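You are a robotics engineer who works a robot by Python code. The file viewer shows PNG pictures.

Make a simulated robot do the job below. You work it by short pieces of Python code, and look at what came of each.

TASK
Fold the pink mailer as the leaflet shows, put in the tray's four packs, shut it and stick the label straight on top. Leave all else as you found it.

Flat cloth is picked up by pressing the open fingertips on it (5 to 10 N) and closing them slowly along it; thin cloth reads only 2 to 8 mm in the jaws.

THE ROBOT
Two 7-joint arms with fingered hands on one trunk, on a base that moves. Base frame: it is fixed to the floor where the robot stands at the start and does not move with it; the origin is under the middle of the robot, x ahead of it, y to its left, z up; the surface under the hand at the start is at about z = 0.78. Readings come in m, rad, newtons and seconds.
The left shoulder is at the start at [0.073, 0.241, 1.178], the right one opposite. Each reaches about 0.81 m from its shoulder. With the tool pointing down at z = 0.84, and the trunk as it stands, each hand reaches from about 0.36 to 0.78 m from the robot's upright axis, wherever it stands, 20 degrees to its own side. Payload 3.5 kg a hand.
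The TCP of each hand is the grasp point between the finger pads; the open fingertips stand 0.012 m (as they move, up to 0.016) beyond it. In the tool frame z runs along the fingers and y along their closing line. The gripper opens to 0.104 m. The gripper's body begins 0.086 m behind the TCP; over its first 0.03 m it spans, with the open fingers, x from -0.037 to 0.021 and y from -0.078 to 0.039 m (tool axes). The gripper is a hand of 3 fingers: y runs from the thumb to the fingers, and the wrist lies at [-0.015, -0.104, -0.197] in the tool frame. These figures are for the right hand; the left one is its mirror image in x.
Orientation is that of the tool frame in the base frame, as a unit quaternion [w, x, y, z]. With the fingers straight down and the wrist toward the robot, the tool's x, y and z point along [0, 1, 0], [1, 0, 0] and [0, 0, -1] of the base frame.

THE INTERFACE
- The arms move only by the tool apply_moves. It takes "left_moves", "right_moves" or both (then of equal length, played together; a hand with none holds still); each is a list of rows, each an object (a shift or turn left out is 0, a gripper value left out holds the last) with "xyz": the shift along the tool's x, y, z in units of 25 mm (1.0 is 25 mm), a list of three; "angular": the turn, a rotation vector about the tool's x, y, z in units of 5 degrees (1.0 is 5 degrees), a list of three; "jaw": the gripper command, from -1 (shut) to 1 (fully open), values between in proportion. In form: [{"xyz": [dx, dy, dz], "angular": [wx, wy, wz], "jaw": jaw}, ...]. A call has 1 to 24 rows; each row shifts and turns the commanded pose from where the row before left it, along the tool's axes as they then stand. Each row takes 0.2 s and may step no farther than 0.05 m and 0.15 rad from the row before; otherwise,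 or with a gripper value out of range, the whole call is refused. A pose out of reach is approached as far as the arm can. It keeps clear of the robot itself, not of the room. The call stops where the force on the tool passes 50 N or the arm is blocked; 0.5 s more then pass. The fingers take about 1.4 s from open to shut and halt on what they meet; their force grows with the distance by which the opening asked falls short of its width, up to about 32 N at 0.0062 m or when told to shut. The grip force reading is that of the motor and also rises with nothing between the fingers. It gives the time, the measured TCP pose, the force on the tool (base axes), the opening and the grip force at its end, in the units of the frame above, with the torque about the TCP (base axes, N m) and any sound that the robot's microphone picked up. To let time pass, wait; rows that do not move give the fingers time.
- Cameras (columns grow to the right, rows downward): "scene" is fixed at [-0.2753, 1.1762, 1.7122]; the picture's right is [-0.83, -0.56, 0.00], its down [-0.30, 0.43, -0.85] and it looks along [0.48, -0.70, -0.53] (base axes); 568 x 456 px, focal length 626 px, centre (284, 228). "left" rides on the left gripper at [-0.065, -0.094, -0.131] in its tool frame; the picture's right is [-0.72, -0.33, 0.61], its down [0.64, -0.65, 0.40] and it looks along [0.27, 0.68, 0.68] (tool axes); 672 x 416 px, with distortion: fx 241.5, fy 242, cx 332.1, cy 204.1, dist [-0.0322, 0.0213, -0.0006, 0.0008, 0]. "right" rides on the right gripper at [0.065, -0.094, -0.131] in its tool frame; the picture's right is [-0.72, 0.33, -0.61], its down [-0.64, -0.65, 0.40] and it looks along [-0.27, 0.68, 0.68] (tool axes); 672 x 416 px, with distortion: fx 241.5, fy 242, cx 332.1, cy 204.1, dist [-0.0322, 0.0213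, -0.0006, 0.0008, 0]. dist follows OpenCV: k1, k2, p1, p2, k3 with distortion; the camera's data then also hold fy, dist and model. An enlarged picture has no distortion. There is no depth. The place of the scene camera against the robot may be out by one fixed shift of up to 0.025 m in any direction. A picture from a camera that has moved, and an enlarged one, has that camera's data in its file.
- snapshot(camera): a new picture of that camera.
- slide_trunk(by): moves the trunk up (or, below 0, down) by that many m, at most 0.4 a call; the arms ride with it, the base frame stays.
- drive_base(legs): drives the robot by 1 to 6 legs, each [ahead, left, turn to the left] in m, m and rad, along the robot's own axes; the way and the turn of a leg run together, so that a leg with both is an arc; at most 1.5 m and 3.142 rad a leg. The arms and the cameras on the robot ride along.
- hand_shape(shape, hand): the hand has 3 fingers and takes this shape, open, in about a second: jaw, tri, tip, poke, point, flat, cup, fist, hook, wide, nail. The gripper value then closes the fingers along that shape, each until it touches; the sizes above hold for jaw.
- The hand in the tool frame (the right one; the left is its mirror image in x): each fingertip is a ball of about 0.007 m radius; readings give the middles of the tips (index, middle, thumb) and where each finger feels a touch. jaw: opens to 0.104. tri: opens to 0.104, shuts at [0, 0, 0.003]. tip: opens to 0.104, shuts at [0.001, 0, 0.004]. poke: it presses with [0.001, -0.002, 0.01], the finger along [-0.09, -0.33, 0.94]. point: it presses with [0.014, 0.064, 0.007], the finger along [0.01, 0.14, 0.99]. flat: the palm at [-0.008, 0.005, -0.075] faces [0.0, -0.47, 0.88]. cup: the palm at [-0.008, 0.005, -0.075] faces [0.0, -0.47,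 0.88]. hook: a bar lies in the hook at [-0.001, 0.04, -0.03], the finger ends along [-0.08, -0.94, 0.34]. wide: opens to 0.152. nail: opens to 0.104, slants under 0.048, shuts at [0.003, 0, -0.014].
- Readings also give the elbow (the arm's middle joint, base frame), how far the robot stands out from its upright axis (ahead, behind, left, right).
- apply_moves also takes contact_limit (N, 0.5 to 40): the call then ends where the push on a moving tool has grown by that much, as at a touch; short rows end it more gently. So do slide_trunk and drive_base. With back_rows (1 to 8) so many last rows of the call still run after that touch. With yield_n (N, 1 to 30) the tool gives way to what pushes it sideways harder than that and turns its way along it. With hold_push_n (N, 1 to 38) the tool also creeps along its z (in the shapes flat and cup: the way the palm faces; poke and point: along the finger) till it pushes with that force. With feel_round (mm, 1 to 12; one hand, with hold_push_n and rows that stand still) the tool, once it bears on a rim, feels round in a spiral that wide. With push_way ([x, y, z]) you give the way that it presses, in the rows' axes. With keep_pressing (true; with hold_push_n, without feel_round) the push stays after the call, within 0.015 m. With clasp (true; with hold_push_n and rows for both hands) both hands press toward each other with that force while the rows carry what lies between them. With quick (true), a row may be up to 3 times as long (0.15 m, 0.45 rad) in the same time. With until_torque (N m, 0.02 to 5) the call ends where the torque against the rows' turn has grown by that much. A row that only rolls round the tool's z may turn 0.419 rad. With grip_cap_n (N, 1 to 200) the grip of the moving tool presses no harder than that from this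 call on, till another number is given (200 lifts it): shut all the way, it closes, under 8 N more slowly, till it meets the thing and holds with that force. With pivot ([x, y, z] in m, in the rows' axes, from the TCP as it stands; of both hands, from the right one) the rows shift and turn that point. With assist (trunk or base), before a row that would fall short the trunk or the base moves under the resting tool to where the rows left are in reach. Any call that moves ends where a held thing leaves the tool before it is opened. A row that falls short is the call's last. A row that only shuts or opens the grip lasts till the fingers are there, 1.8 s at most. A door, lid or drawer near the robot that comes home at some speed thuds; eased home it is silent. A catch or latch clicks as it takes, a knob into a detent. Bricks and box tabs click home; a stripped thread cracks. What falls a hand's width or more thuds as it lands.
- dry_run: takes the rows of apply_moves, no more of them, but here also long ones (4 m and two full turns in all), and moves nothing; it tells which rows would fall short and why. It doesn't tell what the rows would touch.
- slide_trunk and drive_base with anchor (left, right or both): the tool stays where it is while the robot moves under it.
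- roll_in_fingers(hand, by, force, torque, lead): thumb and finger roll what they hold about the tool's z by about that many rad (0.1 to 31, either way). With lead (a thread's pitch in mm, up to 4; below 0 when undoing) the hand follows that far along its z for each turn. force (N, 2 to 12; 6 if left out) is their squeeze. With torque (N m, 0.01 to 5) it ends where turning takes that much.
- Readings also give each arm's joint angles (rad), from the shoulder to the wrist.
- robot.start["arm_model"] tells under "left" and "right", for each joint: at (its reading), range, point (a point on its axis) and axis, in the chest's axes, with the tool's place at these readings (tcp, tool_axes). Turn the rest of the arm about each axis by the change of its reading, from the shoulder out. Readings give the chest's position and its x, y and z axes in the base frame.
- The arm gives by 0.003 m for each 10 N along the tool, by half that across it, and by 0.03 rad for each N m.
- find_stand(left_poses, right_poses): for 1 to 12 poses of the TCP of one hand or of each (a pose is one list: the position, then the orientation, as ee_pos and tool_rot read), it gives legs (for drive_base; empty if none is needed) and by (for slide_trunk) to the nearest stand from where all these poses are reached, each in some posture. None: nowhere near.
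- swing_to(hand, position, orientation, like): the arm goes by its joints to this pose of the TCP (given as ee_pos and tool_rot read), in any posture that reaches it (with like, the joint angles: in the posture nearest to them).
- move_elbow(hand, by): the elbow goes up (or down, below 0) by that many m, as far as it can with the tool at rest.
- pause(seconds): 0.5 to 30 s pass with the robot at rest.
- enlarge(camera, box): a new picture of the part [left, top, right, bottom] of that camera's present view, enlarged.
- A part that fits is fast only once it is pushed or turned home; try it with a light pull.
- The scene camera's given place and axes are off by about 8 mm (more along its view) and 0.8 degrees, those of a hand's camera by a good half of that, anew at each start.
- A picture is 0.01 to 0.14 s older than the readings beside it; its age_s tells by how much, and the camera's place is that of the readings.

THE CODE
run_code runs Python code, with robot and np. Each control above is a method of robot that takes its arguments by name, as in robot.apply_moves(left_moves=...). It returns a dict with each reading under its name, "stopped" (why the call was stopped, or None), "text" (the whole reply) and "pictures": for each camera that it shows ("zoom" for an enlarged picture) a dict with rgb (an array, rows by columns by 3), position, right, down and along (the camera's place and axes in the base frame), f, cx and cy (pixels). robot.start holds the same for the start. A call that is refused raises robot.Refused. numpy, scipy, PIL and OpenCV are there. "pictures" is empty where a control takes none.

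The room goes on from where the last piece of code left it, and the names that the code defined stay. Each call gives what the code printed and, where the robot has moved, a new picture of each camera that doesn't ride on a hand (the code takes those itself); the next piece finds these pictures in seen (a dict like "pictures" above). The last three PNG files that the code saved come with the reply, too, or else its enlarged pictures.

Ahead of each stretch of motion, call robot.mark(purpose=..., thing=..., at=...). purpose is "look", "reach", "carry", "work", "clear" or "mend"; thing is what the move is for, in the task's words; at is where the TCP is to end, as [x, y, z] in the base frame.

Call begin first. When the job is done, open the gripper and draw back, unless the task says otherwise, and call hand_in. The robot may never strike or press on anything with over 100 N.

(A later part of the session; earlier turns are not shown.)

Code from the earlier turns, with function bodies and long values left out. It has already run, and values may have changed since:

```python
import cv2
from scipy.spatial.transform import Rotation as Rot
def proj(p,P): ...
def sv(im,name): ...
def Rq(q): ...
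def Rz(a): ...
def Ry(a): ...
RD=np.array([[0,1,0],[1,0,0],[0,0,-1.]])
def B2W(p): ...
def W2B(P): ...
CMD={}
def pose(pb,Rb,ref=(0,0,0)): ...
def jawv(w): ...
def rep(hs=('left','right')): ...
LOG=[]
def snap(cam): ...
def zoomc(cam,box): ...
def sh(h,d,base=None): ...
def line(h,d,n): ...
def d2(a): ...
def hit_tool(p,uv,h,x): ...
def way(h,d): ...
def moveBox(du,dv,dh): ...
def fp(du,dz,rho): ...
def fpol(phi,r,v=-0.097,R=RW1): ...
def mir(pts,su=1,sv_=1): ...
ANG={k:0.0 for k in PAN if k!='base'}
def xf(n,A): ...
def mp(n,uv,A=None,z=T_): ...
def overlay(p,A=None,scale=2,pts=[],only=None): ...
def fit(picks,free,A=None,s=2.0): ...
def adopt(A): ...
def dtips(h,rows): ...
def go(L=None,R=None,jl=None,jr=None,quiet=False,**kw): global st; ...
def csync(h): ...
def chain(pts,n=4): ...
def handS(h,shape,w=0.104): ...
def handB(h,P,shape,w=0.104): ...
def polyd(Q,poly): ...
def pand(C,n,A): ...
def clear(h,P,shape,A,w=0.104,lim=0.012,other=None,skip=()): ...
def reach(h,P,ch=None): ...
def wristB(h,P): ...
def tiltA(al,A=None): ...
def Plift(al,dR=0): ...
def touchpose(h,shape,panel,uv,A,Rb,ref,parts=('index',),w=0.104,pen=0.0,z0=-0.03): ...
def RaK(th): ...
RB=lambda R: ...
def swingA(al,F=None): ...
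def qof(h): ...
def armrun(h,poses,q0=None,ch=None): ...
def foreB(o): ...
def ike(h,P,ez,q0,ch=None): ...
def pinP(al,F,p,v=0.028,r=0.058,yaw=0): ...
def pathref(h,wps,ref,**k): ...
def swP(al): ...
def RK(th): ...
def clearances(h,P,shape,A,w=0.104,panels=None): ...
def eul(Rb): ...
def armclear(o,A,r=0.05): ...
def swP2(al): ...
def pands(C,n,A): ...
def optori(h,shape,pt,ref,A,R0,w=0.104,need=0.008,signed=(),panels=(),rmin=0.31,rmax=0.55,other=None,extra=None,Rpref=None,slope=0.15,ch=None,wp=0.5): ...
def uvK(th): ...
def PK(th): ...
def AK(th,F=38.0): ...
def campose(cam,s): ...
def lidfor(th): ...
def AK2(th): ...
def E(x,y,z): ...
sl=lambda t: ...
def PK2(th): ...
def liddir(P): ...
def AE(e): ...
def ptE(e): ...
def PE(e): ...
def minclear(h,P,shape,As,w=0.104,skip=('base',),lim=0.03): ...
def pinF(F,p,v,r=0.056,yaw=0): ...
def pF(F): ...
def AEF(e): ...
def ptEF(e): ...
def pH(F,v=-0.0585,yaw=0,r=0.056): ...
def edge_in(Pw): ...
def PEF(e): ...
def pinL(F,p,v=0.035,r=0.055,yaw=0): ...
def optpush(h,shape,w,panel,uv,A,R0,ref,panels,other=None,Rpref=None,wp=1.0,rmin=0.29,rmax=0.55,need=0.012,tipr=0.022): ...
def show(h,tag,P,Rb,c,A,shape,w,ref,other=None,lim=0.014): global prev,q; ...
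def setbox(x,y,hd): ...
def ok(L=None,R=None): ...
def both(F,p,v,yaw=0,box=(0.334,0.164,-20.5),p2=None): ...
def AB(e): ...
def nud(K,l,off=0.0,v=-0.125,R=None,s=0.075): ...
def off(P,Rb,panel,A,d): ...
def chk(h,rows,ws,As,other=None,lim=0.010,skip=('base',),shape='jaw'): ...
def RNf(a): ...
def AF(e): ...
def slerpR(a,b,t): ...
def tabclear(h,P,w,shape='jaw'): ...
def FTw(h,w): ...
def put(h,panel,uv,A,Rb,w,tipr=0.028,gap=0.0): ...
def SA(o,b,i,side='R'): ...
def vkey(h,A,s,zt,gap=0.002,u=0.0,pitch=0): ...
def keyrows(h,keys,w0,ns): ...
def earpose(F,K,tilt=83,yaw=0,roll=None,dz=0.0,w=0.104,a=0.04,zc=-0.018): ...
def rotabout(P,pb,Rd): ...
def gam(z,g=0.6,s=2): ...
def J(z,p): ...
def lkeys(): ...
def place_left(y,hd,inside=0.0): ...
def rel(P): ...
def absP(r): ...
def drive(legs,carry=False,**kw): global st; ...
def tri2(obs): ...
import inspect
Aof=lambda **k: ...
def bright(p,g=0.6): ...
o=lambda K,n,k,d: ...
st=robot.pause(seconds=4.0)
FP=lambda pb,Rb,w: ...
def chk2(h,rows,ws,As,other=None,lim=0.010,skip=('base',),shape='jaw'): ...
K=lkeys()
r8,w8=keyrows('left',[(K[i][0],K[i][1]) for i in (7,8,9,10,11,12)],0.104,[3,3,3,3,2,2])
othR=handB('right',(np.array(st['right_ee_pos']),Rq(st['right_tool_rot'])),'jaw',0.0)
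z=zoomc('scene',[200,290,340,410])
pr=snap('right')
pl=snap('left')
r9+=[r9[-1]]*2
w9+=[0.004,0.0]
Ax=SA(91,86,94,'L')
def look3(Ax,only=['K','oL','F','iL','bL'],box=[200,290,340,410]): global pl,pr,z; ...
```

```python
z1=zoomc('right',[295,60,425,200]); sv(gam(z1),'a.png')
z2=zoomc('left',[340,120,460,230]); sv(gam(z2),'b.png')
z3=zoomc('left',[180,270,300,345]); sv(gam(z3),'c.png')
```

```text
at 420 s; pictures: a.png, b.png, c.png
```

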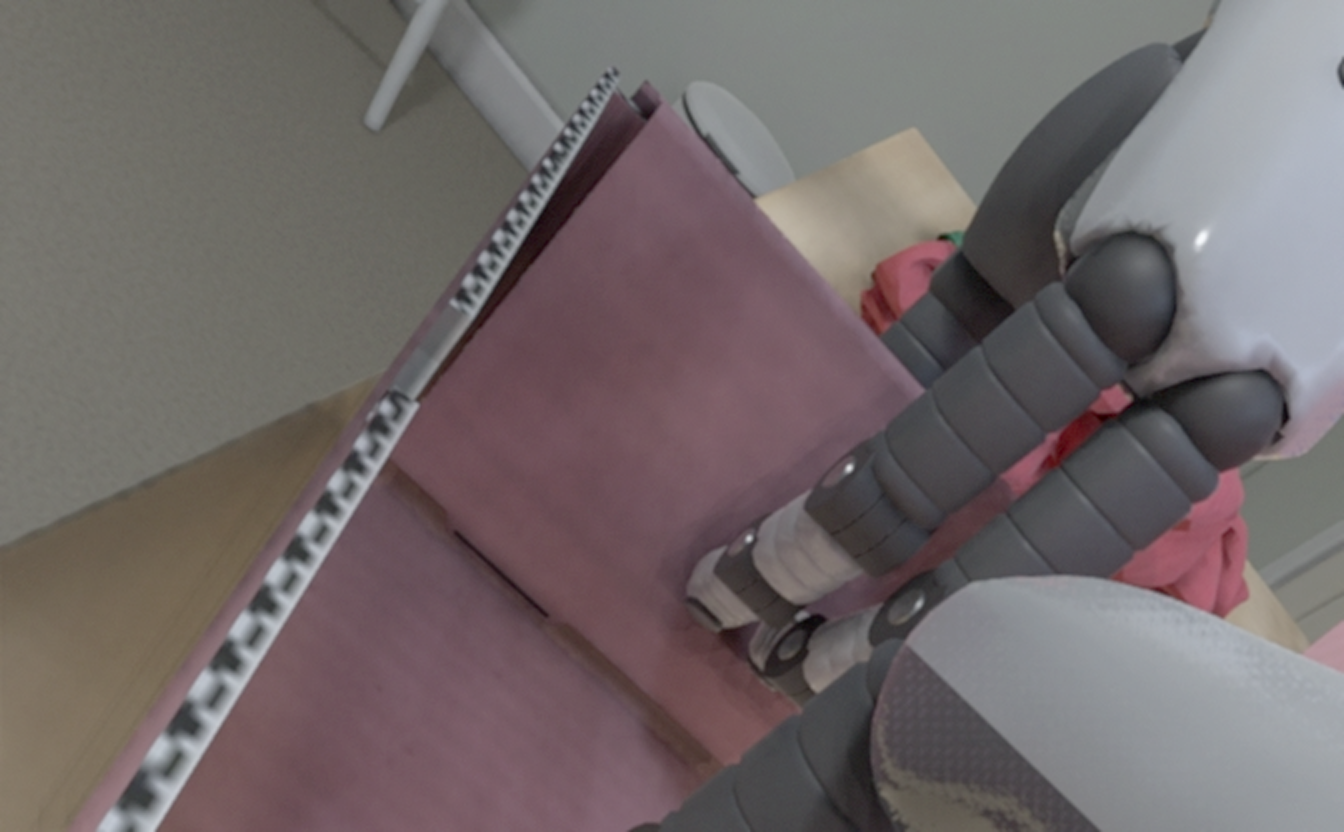

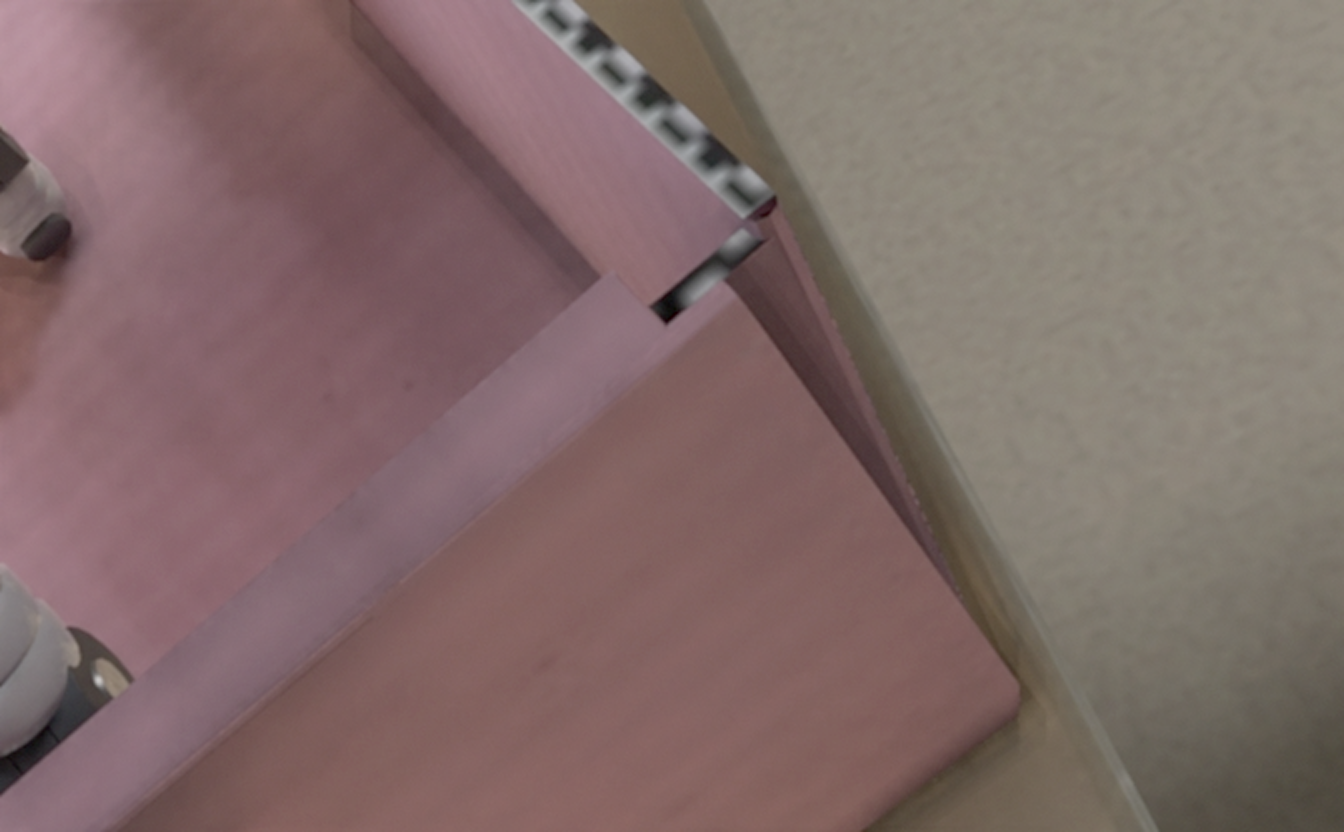

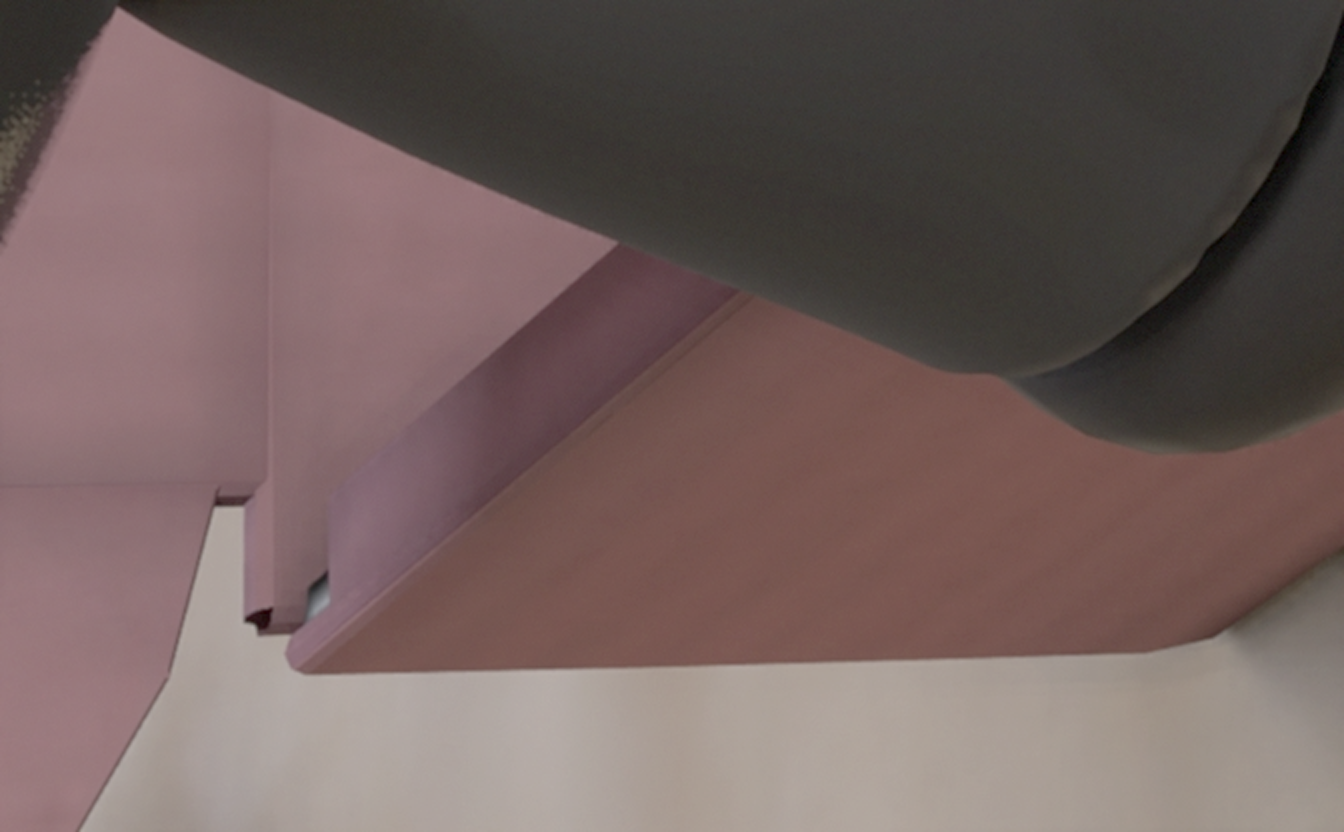

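```python
rows=line('left',(-0.001,0.002,0.001),2); rows+=[rows[-1]]*3
go(L=rows,jl=-1,grip_cap_n=28)
z1=zoomc('right',[295,60,425,200]); sv(gam(z1),'a.png')
z2=zoomc('left',[340,120,460,230]); sv(gam(z2),'b.png')
```

```text
t 421.5 stopped: None
left tcp [-0.0052  0.1222  0.0367] err [-1.2  2.   0.3] 0.35 F [-2.9  4.8  1.2] w 0.0125 gf 27.9 elb [-0.11  0.45  0.34]
   tips [[-11.6, 113.1, 35.5], [6.5, 113.8, 35.2], [-4.5, 132.9, 36.4]]
   >> left_mean force: [-1.89, 4.85, -0.4]
   >> left_touch: [[-0.0065, 0.0036, 0.0016], [0.0108, 0.0054, 0.0008], [0.0006, -0.0053, 0.0013]]
   >> right_mean force: [0.86, -4.42, 20.24]
   >> right_still pressing with: 20
   >> right_touch: [-, -, [0.0018, -0.0011, 0.0071]]
   >> left joints allow a turn about the tool's z of: [5.76, -0.175]
at 422 s; pictures: scene, a.png, b.png
```

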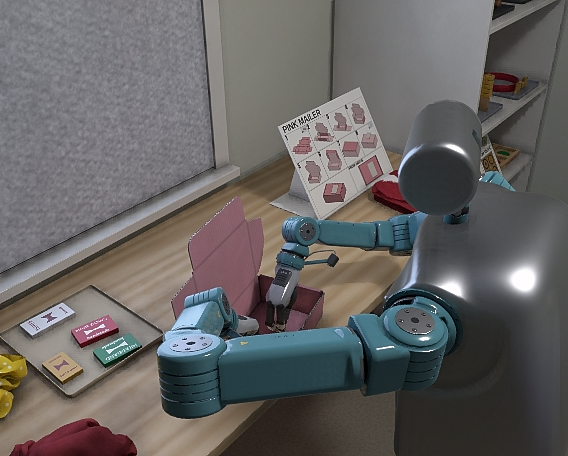

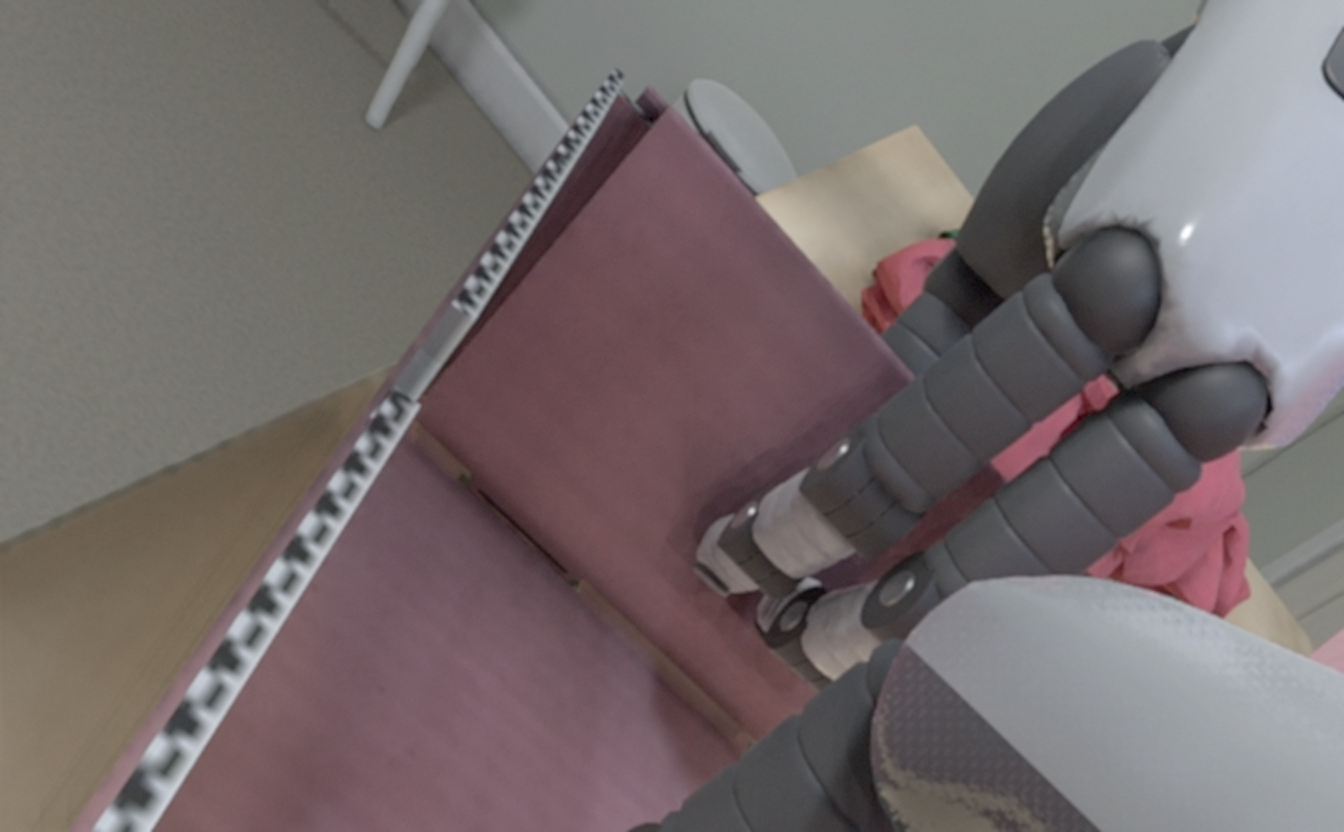

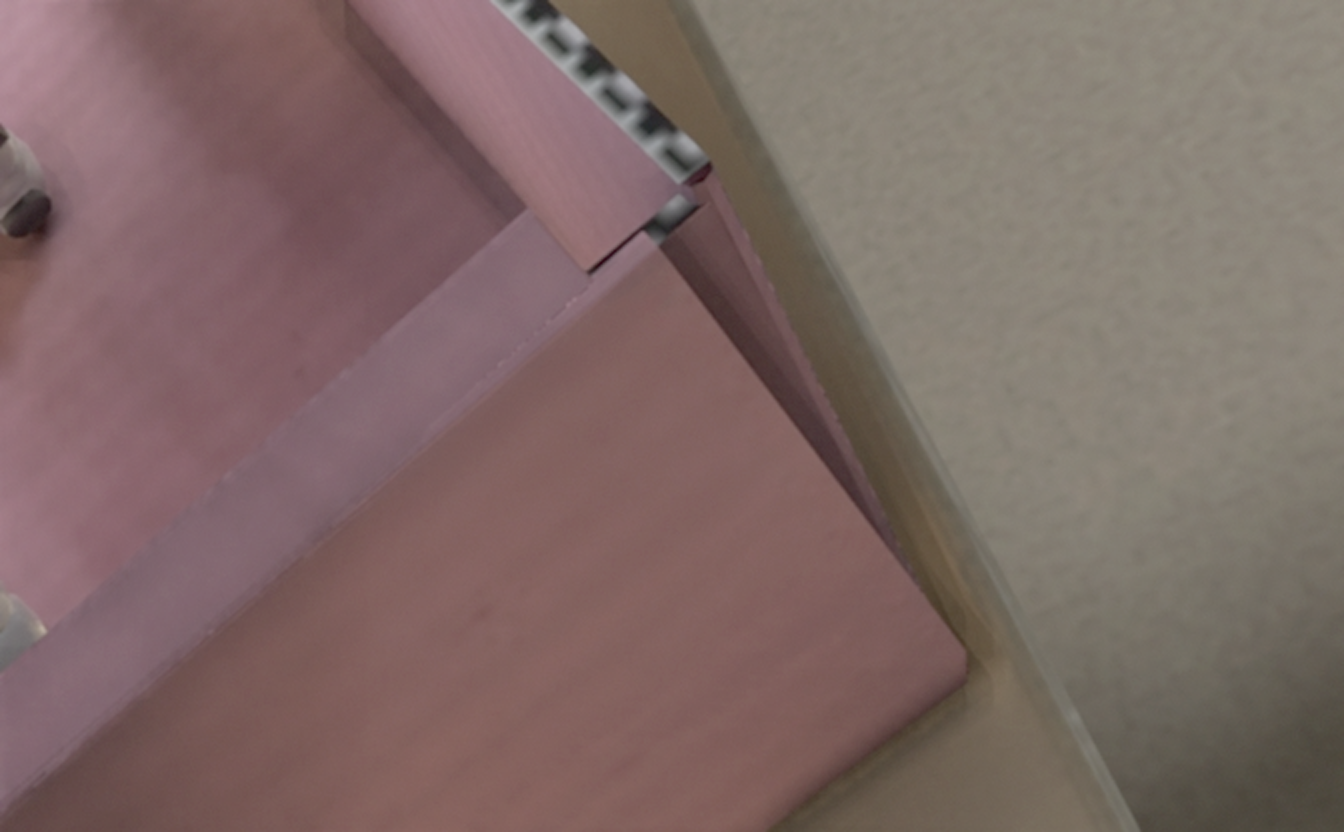

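```python
s122=LOG[122]; s121=LOG[121]
for s_ in (LOG[120],s121,s122): print(s_['time'],s_['left_fingertips'],s_['left_ft_force'],s_.get('left_touch'),s_['right_gripper_width'],s_['right_finger_force'])
csync('right'); print(np.round(W2B(CMD['right'][0]),4),eul(RB(CMD['right'][1])))
RPR=Ry(-16)@E(7,0,90); IDX=np.array([0.007,0.0038,0.004])
Ppre=pose((-0.057,0.1138,0.096),RPR,IDX)
print(np.round(W2B(Ppre[0]+np.array(st['right_fingertips'])@Ppre[1].T),4), edge_in(B2W(np.array([[-0.057,0.1165,0],[-0.08,0.125,0]]))))
othL=handB('left',(np.array(st['left_ee_pos']),Rq(st['left_tool_rot'])),'jaw',0.0125)
Al=SA(91,80,100,'L')
up=pose((-0.03,-0.02,0.075),Ry(-6)@E(6,0,87),IDX); mid=pose((-0.066,0.035,0.112),Ry(-16)@E(7,0,90),IDX); mid2=pose((-0.06,0.105,0.108),RPR,IDX)
rows=pathref('right',[sh('right',(0,0,0.03)),up,mid,mid2,Ppre],IDX,step=0.025)
print(len(rows)); chk2('right',rows,[0]*30,[Al],other=othL)
dn=[sh('right',(0,0,-0.026*i/4),Ppre) for i in range(1,5)]
chk2('right',dn,[0]*30,[Al],other=othL,skip=('base','bL','iL','oL'))
print(ok(R=rows+dn))
```

```text
365.6 [[-0.006, -0.0009, 0.003], [0.0107, 0.0036, 0.0044], [0.0017, 0.0023, -0.0006]] [1.0, -0.1, -0.2] None 0.0089 24.2
366.8 [[-0.0075, -0.0028, 0.0013], [0.0098, 0.0037, 0.0039], [0.002, 0.0025, 0.0004]] [0.0, -0.5, 0.3] None 0.009 11.8
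369.3 [[-0.0072, -0.0029, 0.0019], [0.012, 0.0012, 0.0037], [0.0027, 0.0021, -0.0002]] [-0.7, 3.9, 25.5] [None, [0.0094, 0.0025, 0.0057], None] 0.0078 11.0
[-0.0191 -0.0293  0.0048] [ 6.  0. 86.]
[[-0.0566  0.1145  0.0962]
 [-0.0396  0.1109  0.1019]
 [-0.0506  0.1077  0.0991]] [0.0295 0.0051]
10
0 [-0.019 -0.029  0.028] [ 6.  0. 86.] 0 0.409 tab (17, 'thumb') []
1 [-0.021 -0.027  0.052] [ 6. -2. 86.] 0 0.395 tab (40, 'thumb') []
2 [-0.023 -0.025  0.076] [ 6. -5. 87.] 0 0.379 tab (64, 'thumb') []
3 [-0.033 -0.01   0.089] [ 6. -9. 89.] 0 0.362 tab (78, 'thumb') []
4 [-0.045  0.007  0.101] [  7. -12.  90.] 0 0.345 tab (90, 'thumb') []
5 [-0.056  0.025  0.113] [  7. -15.  91.] 0 0.33 tab (101, 'thumb') []
6 [-0.059  0.046  0.116] [  7. -16.  92.] 0 0.332 tab (105, 'index') [(23, 'middle', 'other palm')]
7 [-0.057  0.069  0.115] [  7. -16.  92.] 0 0.343 tab (103, 'index') [(11, 'middle', 'other palm')]
8 [-0.055  0.092  0.114] [  7. -16.  92.] 0 0.356 tab (102, 'index') [(8, 'middle', 'other palm')]
9 [-0.051  0.11   0.101] [  7. -16.  92.] 0 0.369 tab (90, 'index') [(9, 'middle', 'other thumb')]
0 [-0.051  0.11   0.095] [  7. -16.  92.] 0 0.37 tab (83, 'index') [(9, 'middle', 'other thumb')]
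1 [-0.051  0.11   0.088] [  7. -16.  92.] 0 0.371 tab (77, 'index') [(4, 'index', 'eFL'), (8, 'middle', 'eFL'), (10, 'middle', 'other thumb')]
2 [-0.051  0.11   0.082] [  7. -16.  92.] 0 0.372 tab (70, 'index') [(-2, 'index', 'eFL'), (1, 'middle', 'eFL'), (7, 'thumb', 'eFL'), (11, 'middle', 'other thumb')]
3 [-0.051  0.11   0.075] [  7. -16.  92.] 0 0.373 tab (64, 'index') [(-7, 'index', 'eFL'), (-5, 'middle', 'eFL'), (6, 'thumb', 'eFL'), (13, 'middle', 'other thumb')]
every row is in reach
at 422 s; pictures: scene
```

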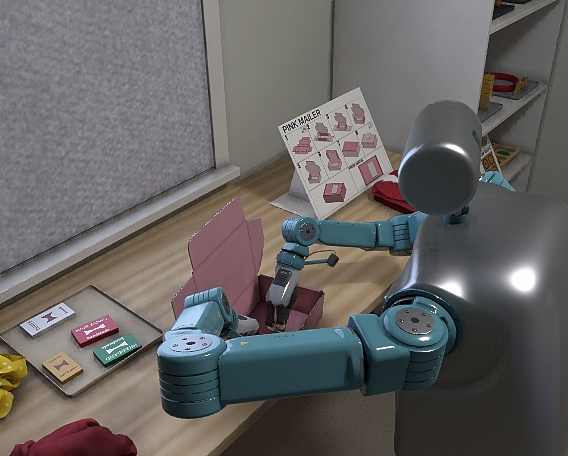

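```python
rl=line('left',(-0.001,0.002,0.0),1)
go(L=rl,jl=-1,grip_cap_n=14)
IDX=np.array([0.007,-0.001,0.003])
Ppre=pose((-0.058,0.1130,0.094),RPR,IDX)
up=pose((-0.032,-0.02,0.075),Ry(-6)@E(6,0,87),IDX); mid=pose((-0.074,0.035,0.108),RPR,IDX); mid2=pose((-0.068,0.100,0.104),RPR,IDX)
rows=pathref('right',[sh('right',(0,0,0.03)),up,mid,mid2,Ppre],IDX,step=0.025)
print(ok(R=rows))
robot.mark(purpose="reach",thing="top of the mailer's left wall",at=rows[-1][0].tolist())
go(R=rows,jr=-1,grip_cap_n=32); rep(('left',))
Ax=SA(91,80,100,'L')
pr=snap('right'); sv(overlay(bright(pr),Ax,only=['F','K','oL','bL','iL']),'b.png')
pl=snap('left'); sv(overlay(bright(pl),Ax,only=['F','K','oL','bL','iL']),'c.png')
```

```text
t 422.2 stopped: None
left tcp [-0.0052  0.1225  0.0372] err [-0.2  0.3  0.8] 0.3 F [-1.6  1.6  0.4] w 0.0126 gf 15.2 elb [-0.11  0.45  0.34]
   tips [[-11.6, 113.6, 35.4], [6.7, 112.3, 35.3], [-4.6, 133.2, 36.9]]
   >> left_touch: [[-0.0064, 0.0048, 0.0024], [0.0108, 0.0047, 0.0015], [0.0003, -0.0052, 0.0009]]
   >> right_still pressing with: 20
   >> right_touch: [-, -, [0.0025, -0.0019, 0.0072]]
   >> left joints allow a turn about the tool's z of: [5.76, -0.175]
every row is in reach
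t 424.8 stopped: None
right tcp [-0.0521  0.114   0.0978] err [ 0.   0.4 -1.1] 0.15 F [ 0.3 -0.2  0.6] w 0.0002 gf 32.1 elb [-0.16 -0.25  0.14]
   tips [[-57.1, 113.8, 93.2], [-40.3, 115.9, 99.7], [-50.5, 116.9, 98.6]]
   >> left_touch: [[-0.0063, 0.0041, 0.0032], [0.0113, 0.0043, 0.0025], [-0.0003, -0.0051, 0.0018]]
   >> right joints allow a turn about the tool's z of: [1.571, -2.793]
t 424.8 stopped: None
left tcp [-0.0037  0.1213  0.0365] err [ 1.3 -0.9  0.1] 0.19 F [ 0.2 -0.4  2.1] w 0.0106 gf 13.8 elb [-0.11  0.45  0.34]
   tips [[-9.0, 112.5, 33.1], [8.2, 111.1, 34.6], [-4.6, 130.9, 35.2]]
   >> left_touch: [[-0.0063, 0.0041, 0.0032], [0.0113, 0.0043, 0.0025], [-0.0003, -0.0051, 0.0018]]
   >> right joints allow a turn about the tool's z of: [1.571, -2.793]
at 426 s; pictures: scene, b.png, c.png
```

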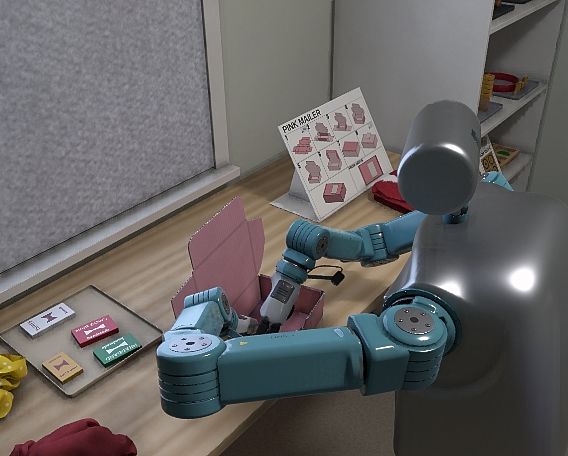

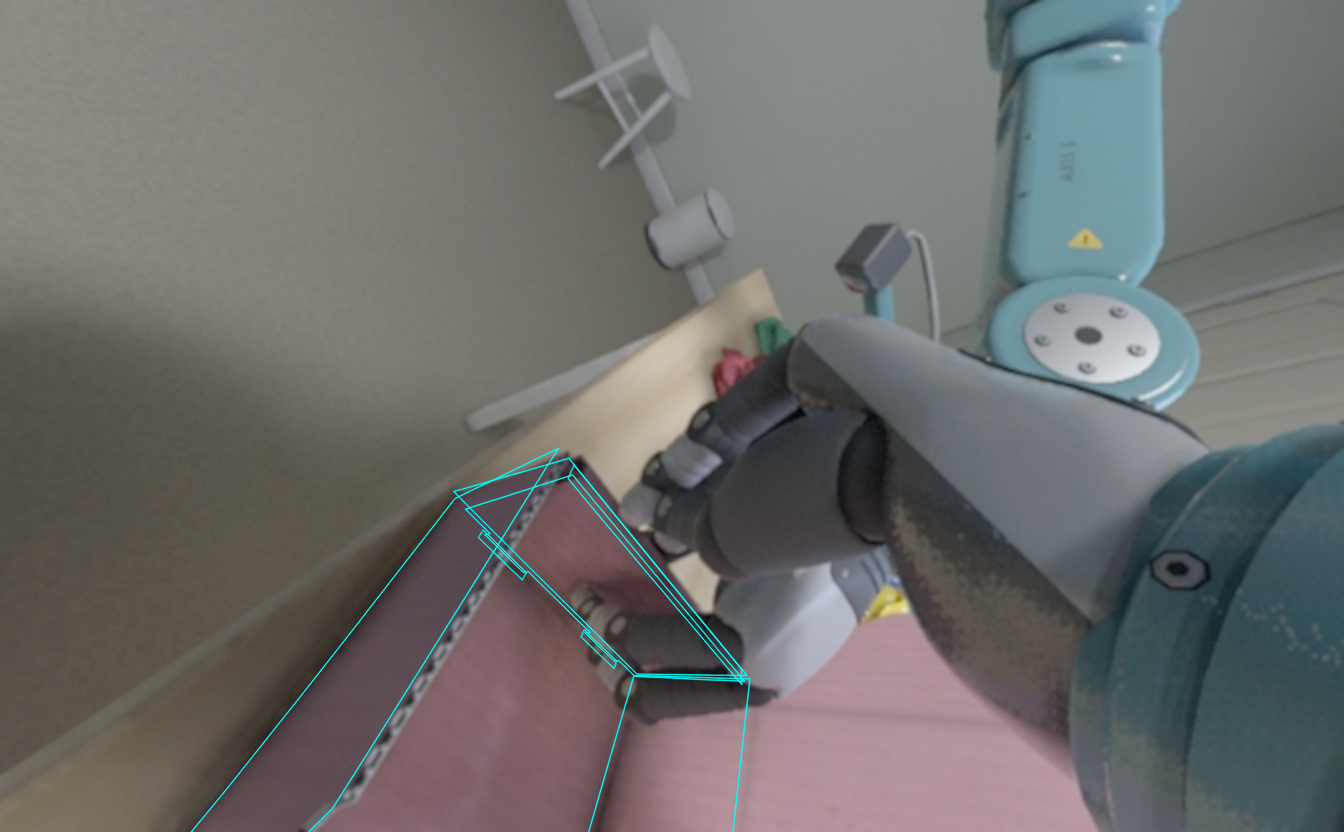

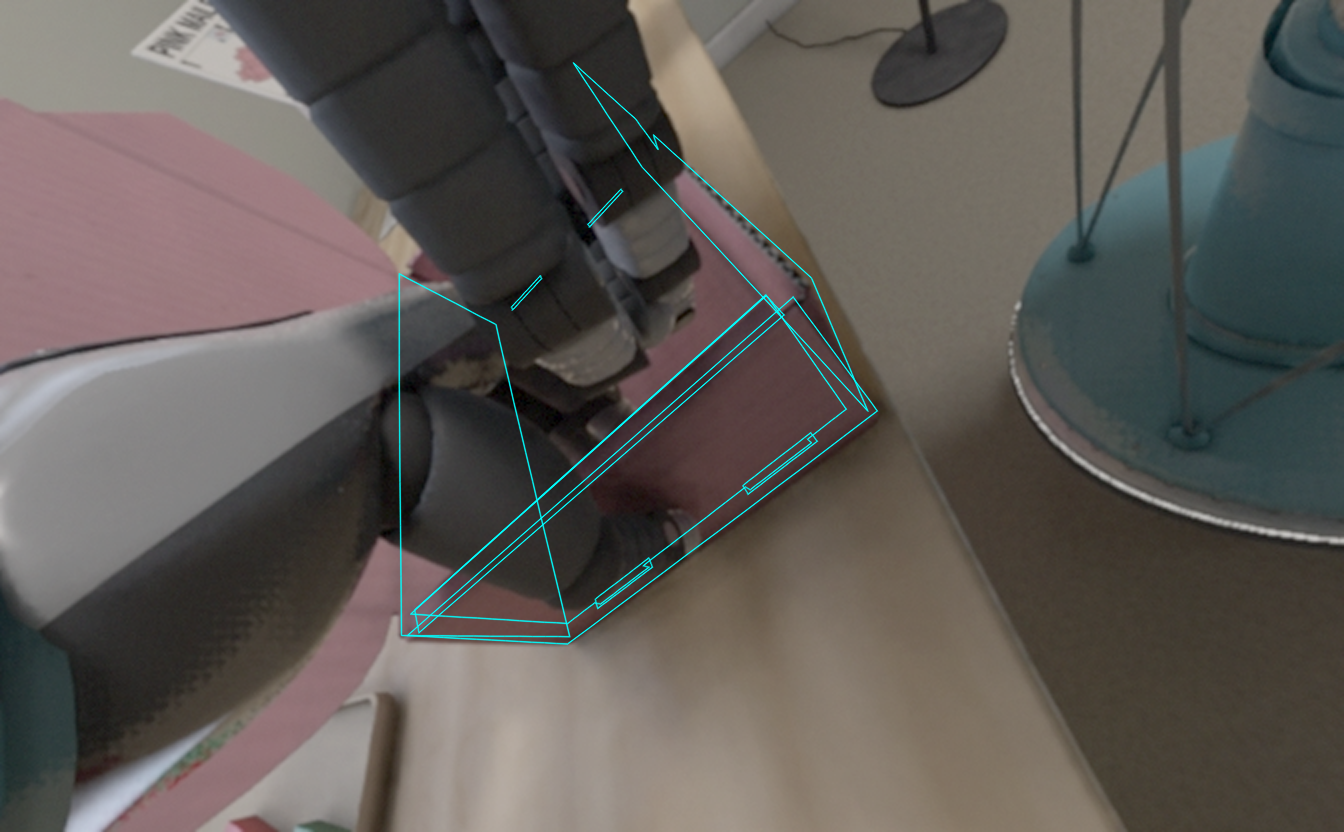

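```python
P0=sh('right',(0,0.0005,0))
rows=[sh('right',(0,0,-d),P0) for d in (0.004,0.008,0.011,0.014,0.017,0.020,0.022,0.024,0.026)]
robot.mark(purpose="work",thing="top of the mailer's left wall",at=rows[-1][0].tolist())
go(R=rows,jr=-1,contact_limit=36); rep(('left',))
z1=zoomc('right',[215,215,345,355]); sv(gam(z1),'a.png')
z2=zoomc('left',[310,110,450,230]); sv(gam(z2),'b.png')
```

```text
t 428.3 stopped: None
right tcp [-0.0517  0.1144  0.0822] err [0.4 0.3 9.3] 1.23 F [ 1.3 -1.8 19.2] w 0.0002 gf 32.3 elb [-0.17 -0.25  0.14]
   tips [[-57.1, 111.5, 79.3], [-39.8, 115.9, 83.0], [-51.1, 122.1, 87.0]]
   >> left_touch: [[-0.0058, 0.0044, 0.0031], [0.0112, 0.0039, 0.0013], [-0.0003, -0.0058, 0.0024]]
   >> right_touch: [-, -, [-0.0016, 0.0052, -0.0017]]
   >> right joints allow a turn about the tool's z of: [1.396, -2.618]
   >> heard: click, click
t 428.3 stopped: None
left tcp [-0.0038  0.1215  0.0362] err [ 1.2 -0.8 -0.2] 0.21 F [2.3 0.2 1.4] w 0.0102 gf 14.6 elb [-0.11  0.45  0.34]
   tips [[-9.1, 112.7, 32.8], [7.3, 112.5, 34.9], [-3.1, 133.1, 35.7]]
   >> left_touch: [[-0.0058, 0.0044, 0.0031], [0.0112, 0.0039, 0.0013], [-0.0003, -0.0058, 0.0024]]
   >> right_touch: [-, -, [-0.0016, 0.0052, -0.0017]]
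   >> right joints allow a turn about the tool's z of: [1.396, -2.618]
   >> heard: click, click
at 428 s; pictures: scene, a.png, b.png
```

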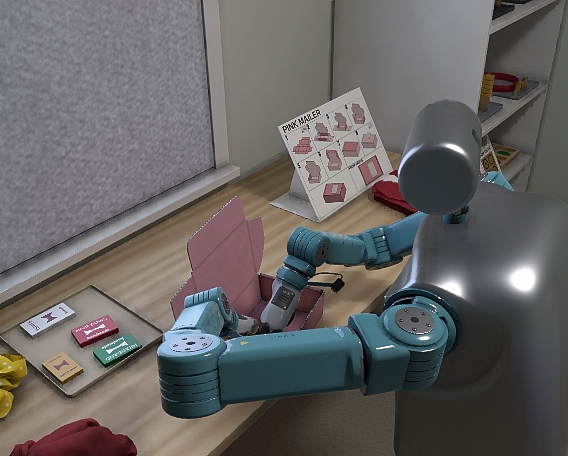

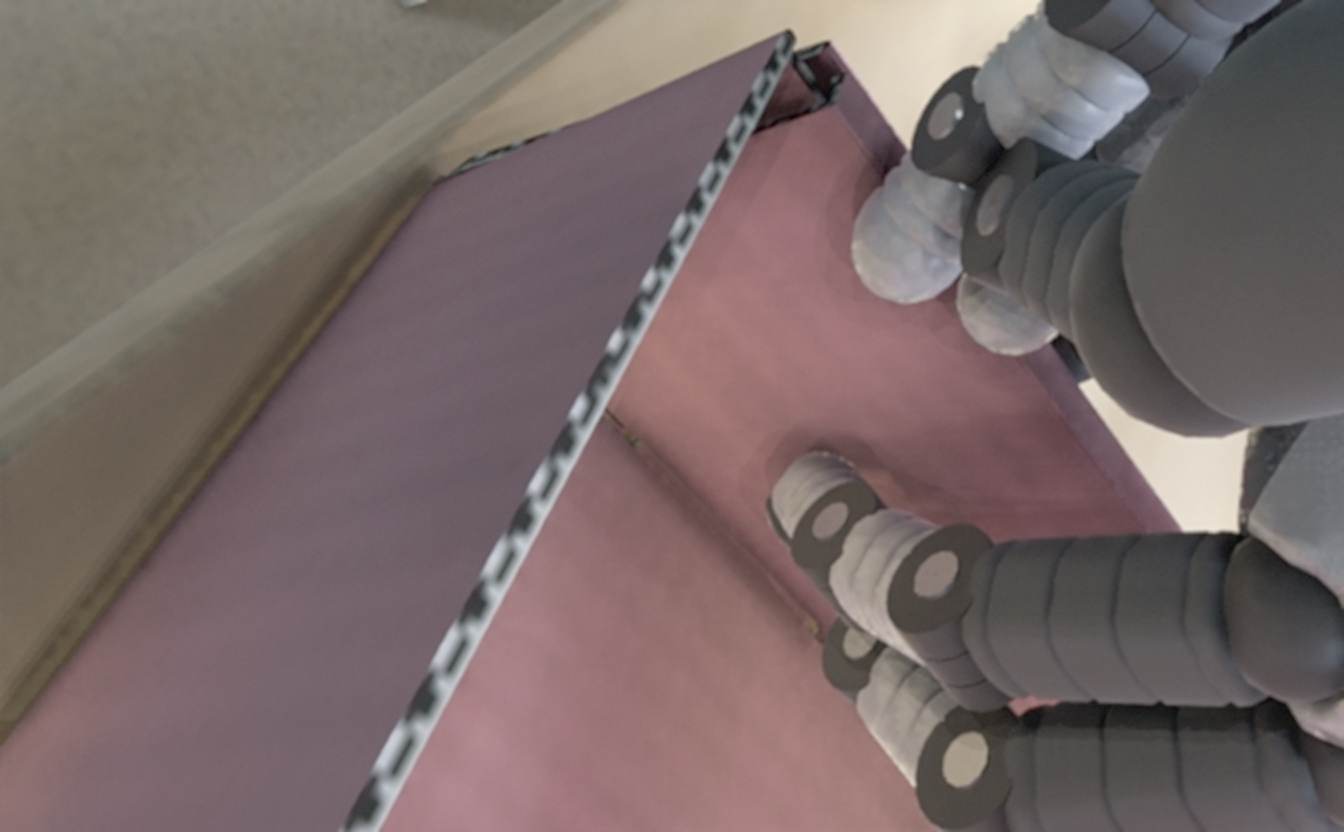

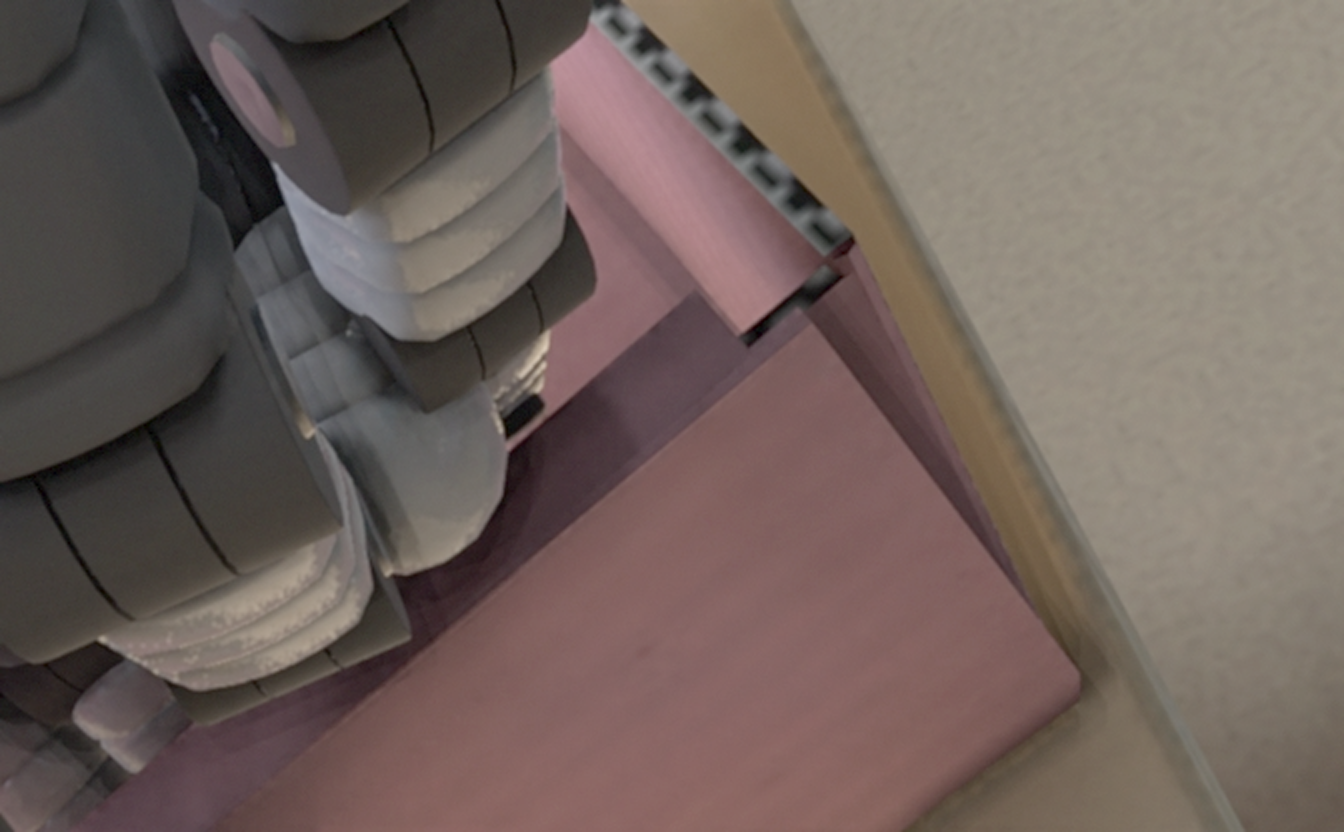

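```python
ANG.update(oL=91,bL=88,iL=92,eFL=89,eKL=89)
zt=zoomc('scene',[0,275,170,411]); sv(gam(zt,0.9),'a.png')
def qR(R):
    q=Rot.from_matrix(R).as_quat(); return [q[3],q[0],q[1],q[2]]
def wpose(p,R): return list(map(float,p))+list(map(float,qR(R)))
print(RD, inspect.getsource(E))
PK={'white':((0.805,0.562),0),'red':((0.685,0.528),-19),'green':((0.598,0.543),-14),'yellow':((0.652,0.644),0)}
for n,(xy,yaw) in PK.items():
    for tilt in (0,10):
        R=Rz(yaw)@Ry(-tilt)@RD
        r=robot.find_stand(left_poses=[wpose((*xy,0.795),R)])
        print(n,tilt,{k:v for k,v in r.items() if k in('legs','by')}, r['text'][:200].replace('\n',' | '))
```

```text
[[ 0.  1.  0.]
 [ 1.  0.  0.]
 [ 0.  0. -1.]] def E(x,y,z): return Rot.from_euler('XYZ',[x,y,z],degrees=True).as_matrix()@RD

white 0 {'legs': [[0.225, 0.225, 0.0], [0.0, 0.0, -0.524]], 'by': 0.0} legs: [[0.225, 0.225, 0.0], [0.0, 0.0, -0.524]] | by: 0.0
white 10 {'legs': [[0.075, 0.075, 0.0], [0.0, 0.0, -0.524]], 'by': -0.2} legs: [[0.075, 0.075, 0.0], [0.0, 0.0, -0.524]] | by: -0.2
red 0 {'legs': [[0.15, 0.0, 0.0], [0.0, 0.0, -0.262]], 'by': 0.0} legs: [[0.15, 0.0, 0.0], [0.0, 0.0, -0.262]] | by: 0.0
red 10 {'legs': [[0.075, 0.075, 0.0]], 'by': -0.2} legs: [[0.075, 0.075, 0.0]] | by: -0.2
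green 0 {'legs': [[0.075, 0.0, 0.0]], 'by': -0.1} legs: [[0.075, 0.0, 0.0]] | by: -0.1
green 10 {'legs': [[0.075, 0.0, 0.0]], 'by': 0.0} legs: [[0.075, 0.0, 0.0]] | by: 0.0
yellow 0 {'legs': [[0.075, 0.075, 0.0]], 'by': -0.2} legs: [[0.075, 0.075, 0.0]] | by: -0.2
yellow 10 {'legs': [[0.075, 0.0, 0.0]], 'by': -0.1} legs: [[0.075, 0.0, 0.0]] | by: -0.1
at 428 s; pictures: scene, a.png
```

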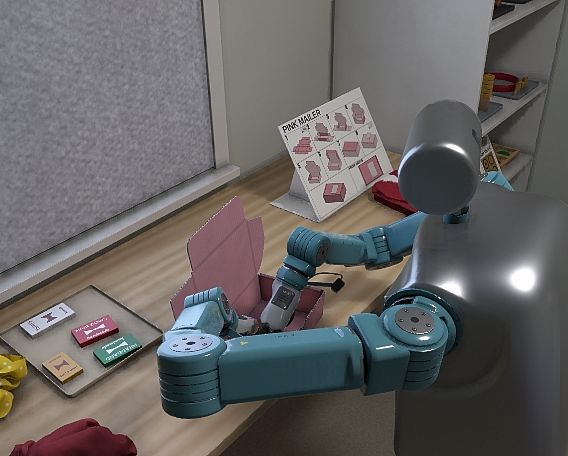

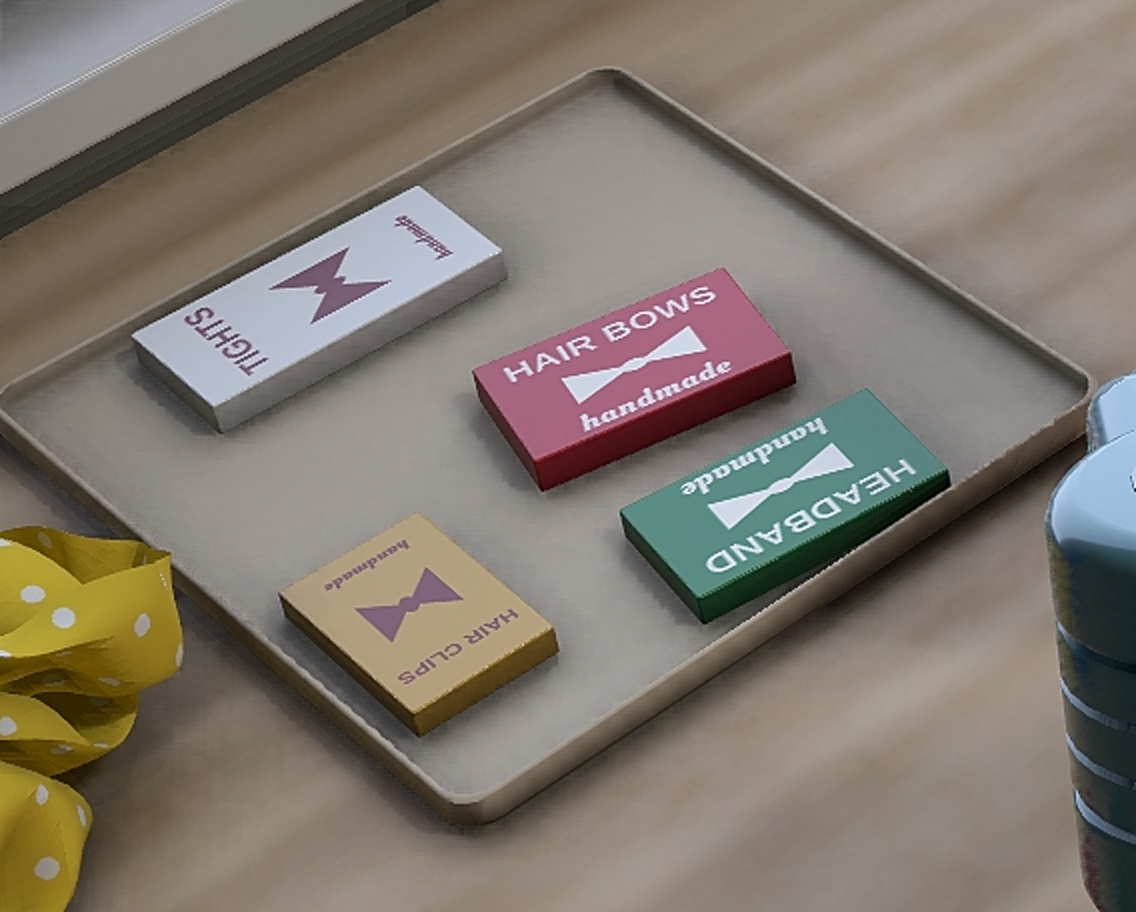

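```python
s0=robot.start
print({k:s0[k] for k in s0 if k not in('pictures','text','arm_model') and not k.startswith('left_') and not k.startswith('right_')})
last=None
for i,s_ in enumerate(LOG):
    b=s_.get('robot x, y, heading'); c=s_.get('chest position'); 
    key=(tuple(np.round(b,2)),round(c[2],2))
    if key!=last:
        print(i,s_['time'],b,np.round(edge_in(np.array([b[0],b[1],0])),3),c,s_['chest axes'][0],s_['trunk travel left (down, up)'],s_['stands out'],s_['stopped'])
    last=key
```

```text
{'stopped': None, 'time': 0.0, 'trunk travel left (down, up)': [-0.275, 0.479], 'robot x, y, heading': [-0.0008, -0.0025, -0.001], 'stands out': [0.639, 0.24, 0.532, 0.393], 'chest position': [0.053, 0.0006, 1.1824], 'chest axes': [[0.989, 0.0, -0.1482], [0.0, 1.0, 0.0], [0.1482, 0.0, 0.989]]}
0 5.0 [-0.0301, 0.2599, -0.261] -0.258 [0.0231, 0.2476, 1.1826] [0.9556, -0.255, -0.1475] [-0.275, 0.479] [0.574, 0.24, 0.37, 0.515] None
30 110.2 [-0.1246, 0.2878, -0.263] -0.354 [-0.0722, 0.2738, 1.1822] [0.9558, -0.2547, -0.147] [-0.277, 0.478] [0.649, 0.24, 0.301, 0.472] None
37 118.8 [-0.1246, 0.2878, -0.263] -0.354 [-0.0737, 0.2732, 1.1859] [0.9562, -0.2548, -0.1437] [-0.279, 0.475] [0.551, 0.24, 0.374, 0.472] None
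40 124.7 [-0.1246, 0.2878, -0.263] -0.354 [-0.076, 0.2738, 1.1835] [0.9561, -0.2549, -0.1444] [-0.279, 0.475] [0.551, 0.24, 0.374, 0.504] None
43 129.2 [-0.1246, 0.2879, -0.263] -0.354 [-0.0747, 0.274, 1.186] [0.9561, -0.2547, -0.145] [-0.279, 0.475] [0.577, 0.24, 0.351, 0.522] None
45 131.7 [-0.1246, 0.2878, -0.263] -0.354 [-0.0751, 0.2738, 1.184] [0.9561, -0.2549, -0.1443] [-0.279, 0.475] [0.577, 0.24, 0.349, 0.497] None
48 138.9 [-0.1246, 0.2878, -0.263] -0.354 [-0.0743, 0.2739, 1.1869] [0.9562, -0.2549, -0.1441] [-0.279, 0.475] [0.747, 0.24, 0.401, 0.393] None
49 142.9 [-0.1246, 0.2878, -0.263] -0.354 [-0.0517, 0.2683, 1.1178] [0.9449, -0.2519, -0.2092] [-0.211, 0.543] [0.748, 0.24, 0.399, 0.321] None
123 372.3 [-0.1246, 0.2878, -0.263] -0.354 [-0.0493, 0.268, 1.1143] [0.9443, -0.2517, -0.212] [-0.212, 0.542] [0.565, 0.24, 0.602, 0.465] None
124 374.1 [-0.1225, 0.288, 0.086] -0.352 [-0.0476, 0.294, 1.1138] [0.9737, 0.0834, -0.2119] [-0.209, 0.545] [0.565, 0.24, 0.602, 0.465] None
129 382.3 [-0.1225, 0.2881, 0.086] -0.352 [-0.0491, 0.2934, 1.1169] [0.9739, 0.0841, -0.2107] [-0.209, 0.545] [0.526, 0.24, 0.58, 0.428] None
137 409.1 [-0.1225, 0.288, 0.086] -0.352 [-0.0496, 0.2936, 1.114] [0.9737, 0.084, -0.2118] [-0.209, 0.545] [0.527, 0.24, 0.575, 0.427] None
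139 413.6 [-0.1225, 0.288, 0.086] -0.352 [-0.0493, 0.293, 1.1153] [0.9741, 0.084, -0.2099] [-0.209, 0.545] [0.526, 0.24, 0.581, 0.427] None
at 428 s; pictures: none, as the robot has not moved
```

```python
ps=snap('scene')
zb=zoomc('scene',[330,170,568,456]); sv(gam(zb,0.55),'a.png')
im=gam(zb,0.55)
b=np.array(st['robot x, y, heading']); f=np.array([np.cos(b[2]),np.sin(b[2]),0])
for d in (0,0.1,0.2):
    for zz in np.arange(0.4,1.3,0.1):
        q=proj(zb,np.array([[b[0],b[1],zz]])+f*d)[0]*2
        cv2.circle(im,tuple(np.round(q).astype(int).tolist()),3,(0,255,255),-1)
        if d==0.2: cv2.putText(im,'%.1f'%zz,(int(q[0])-45,int(q[1])),0,0.6,(255,255,0),1)
sv(im,'a.png')
```

```text
at 428 s; pictures: a.png
```

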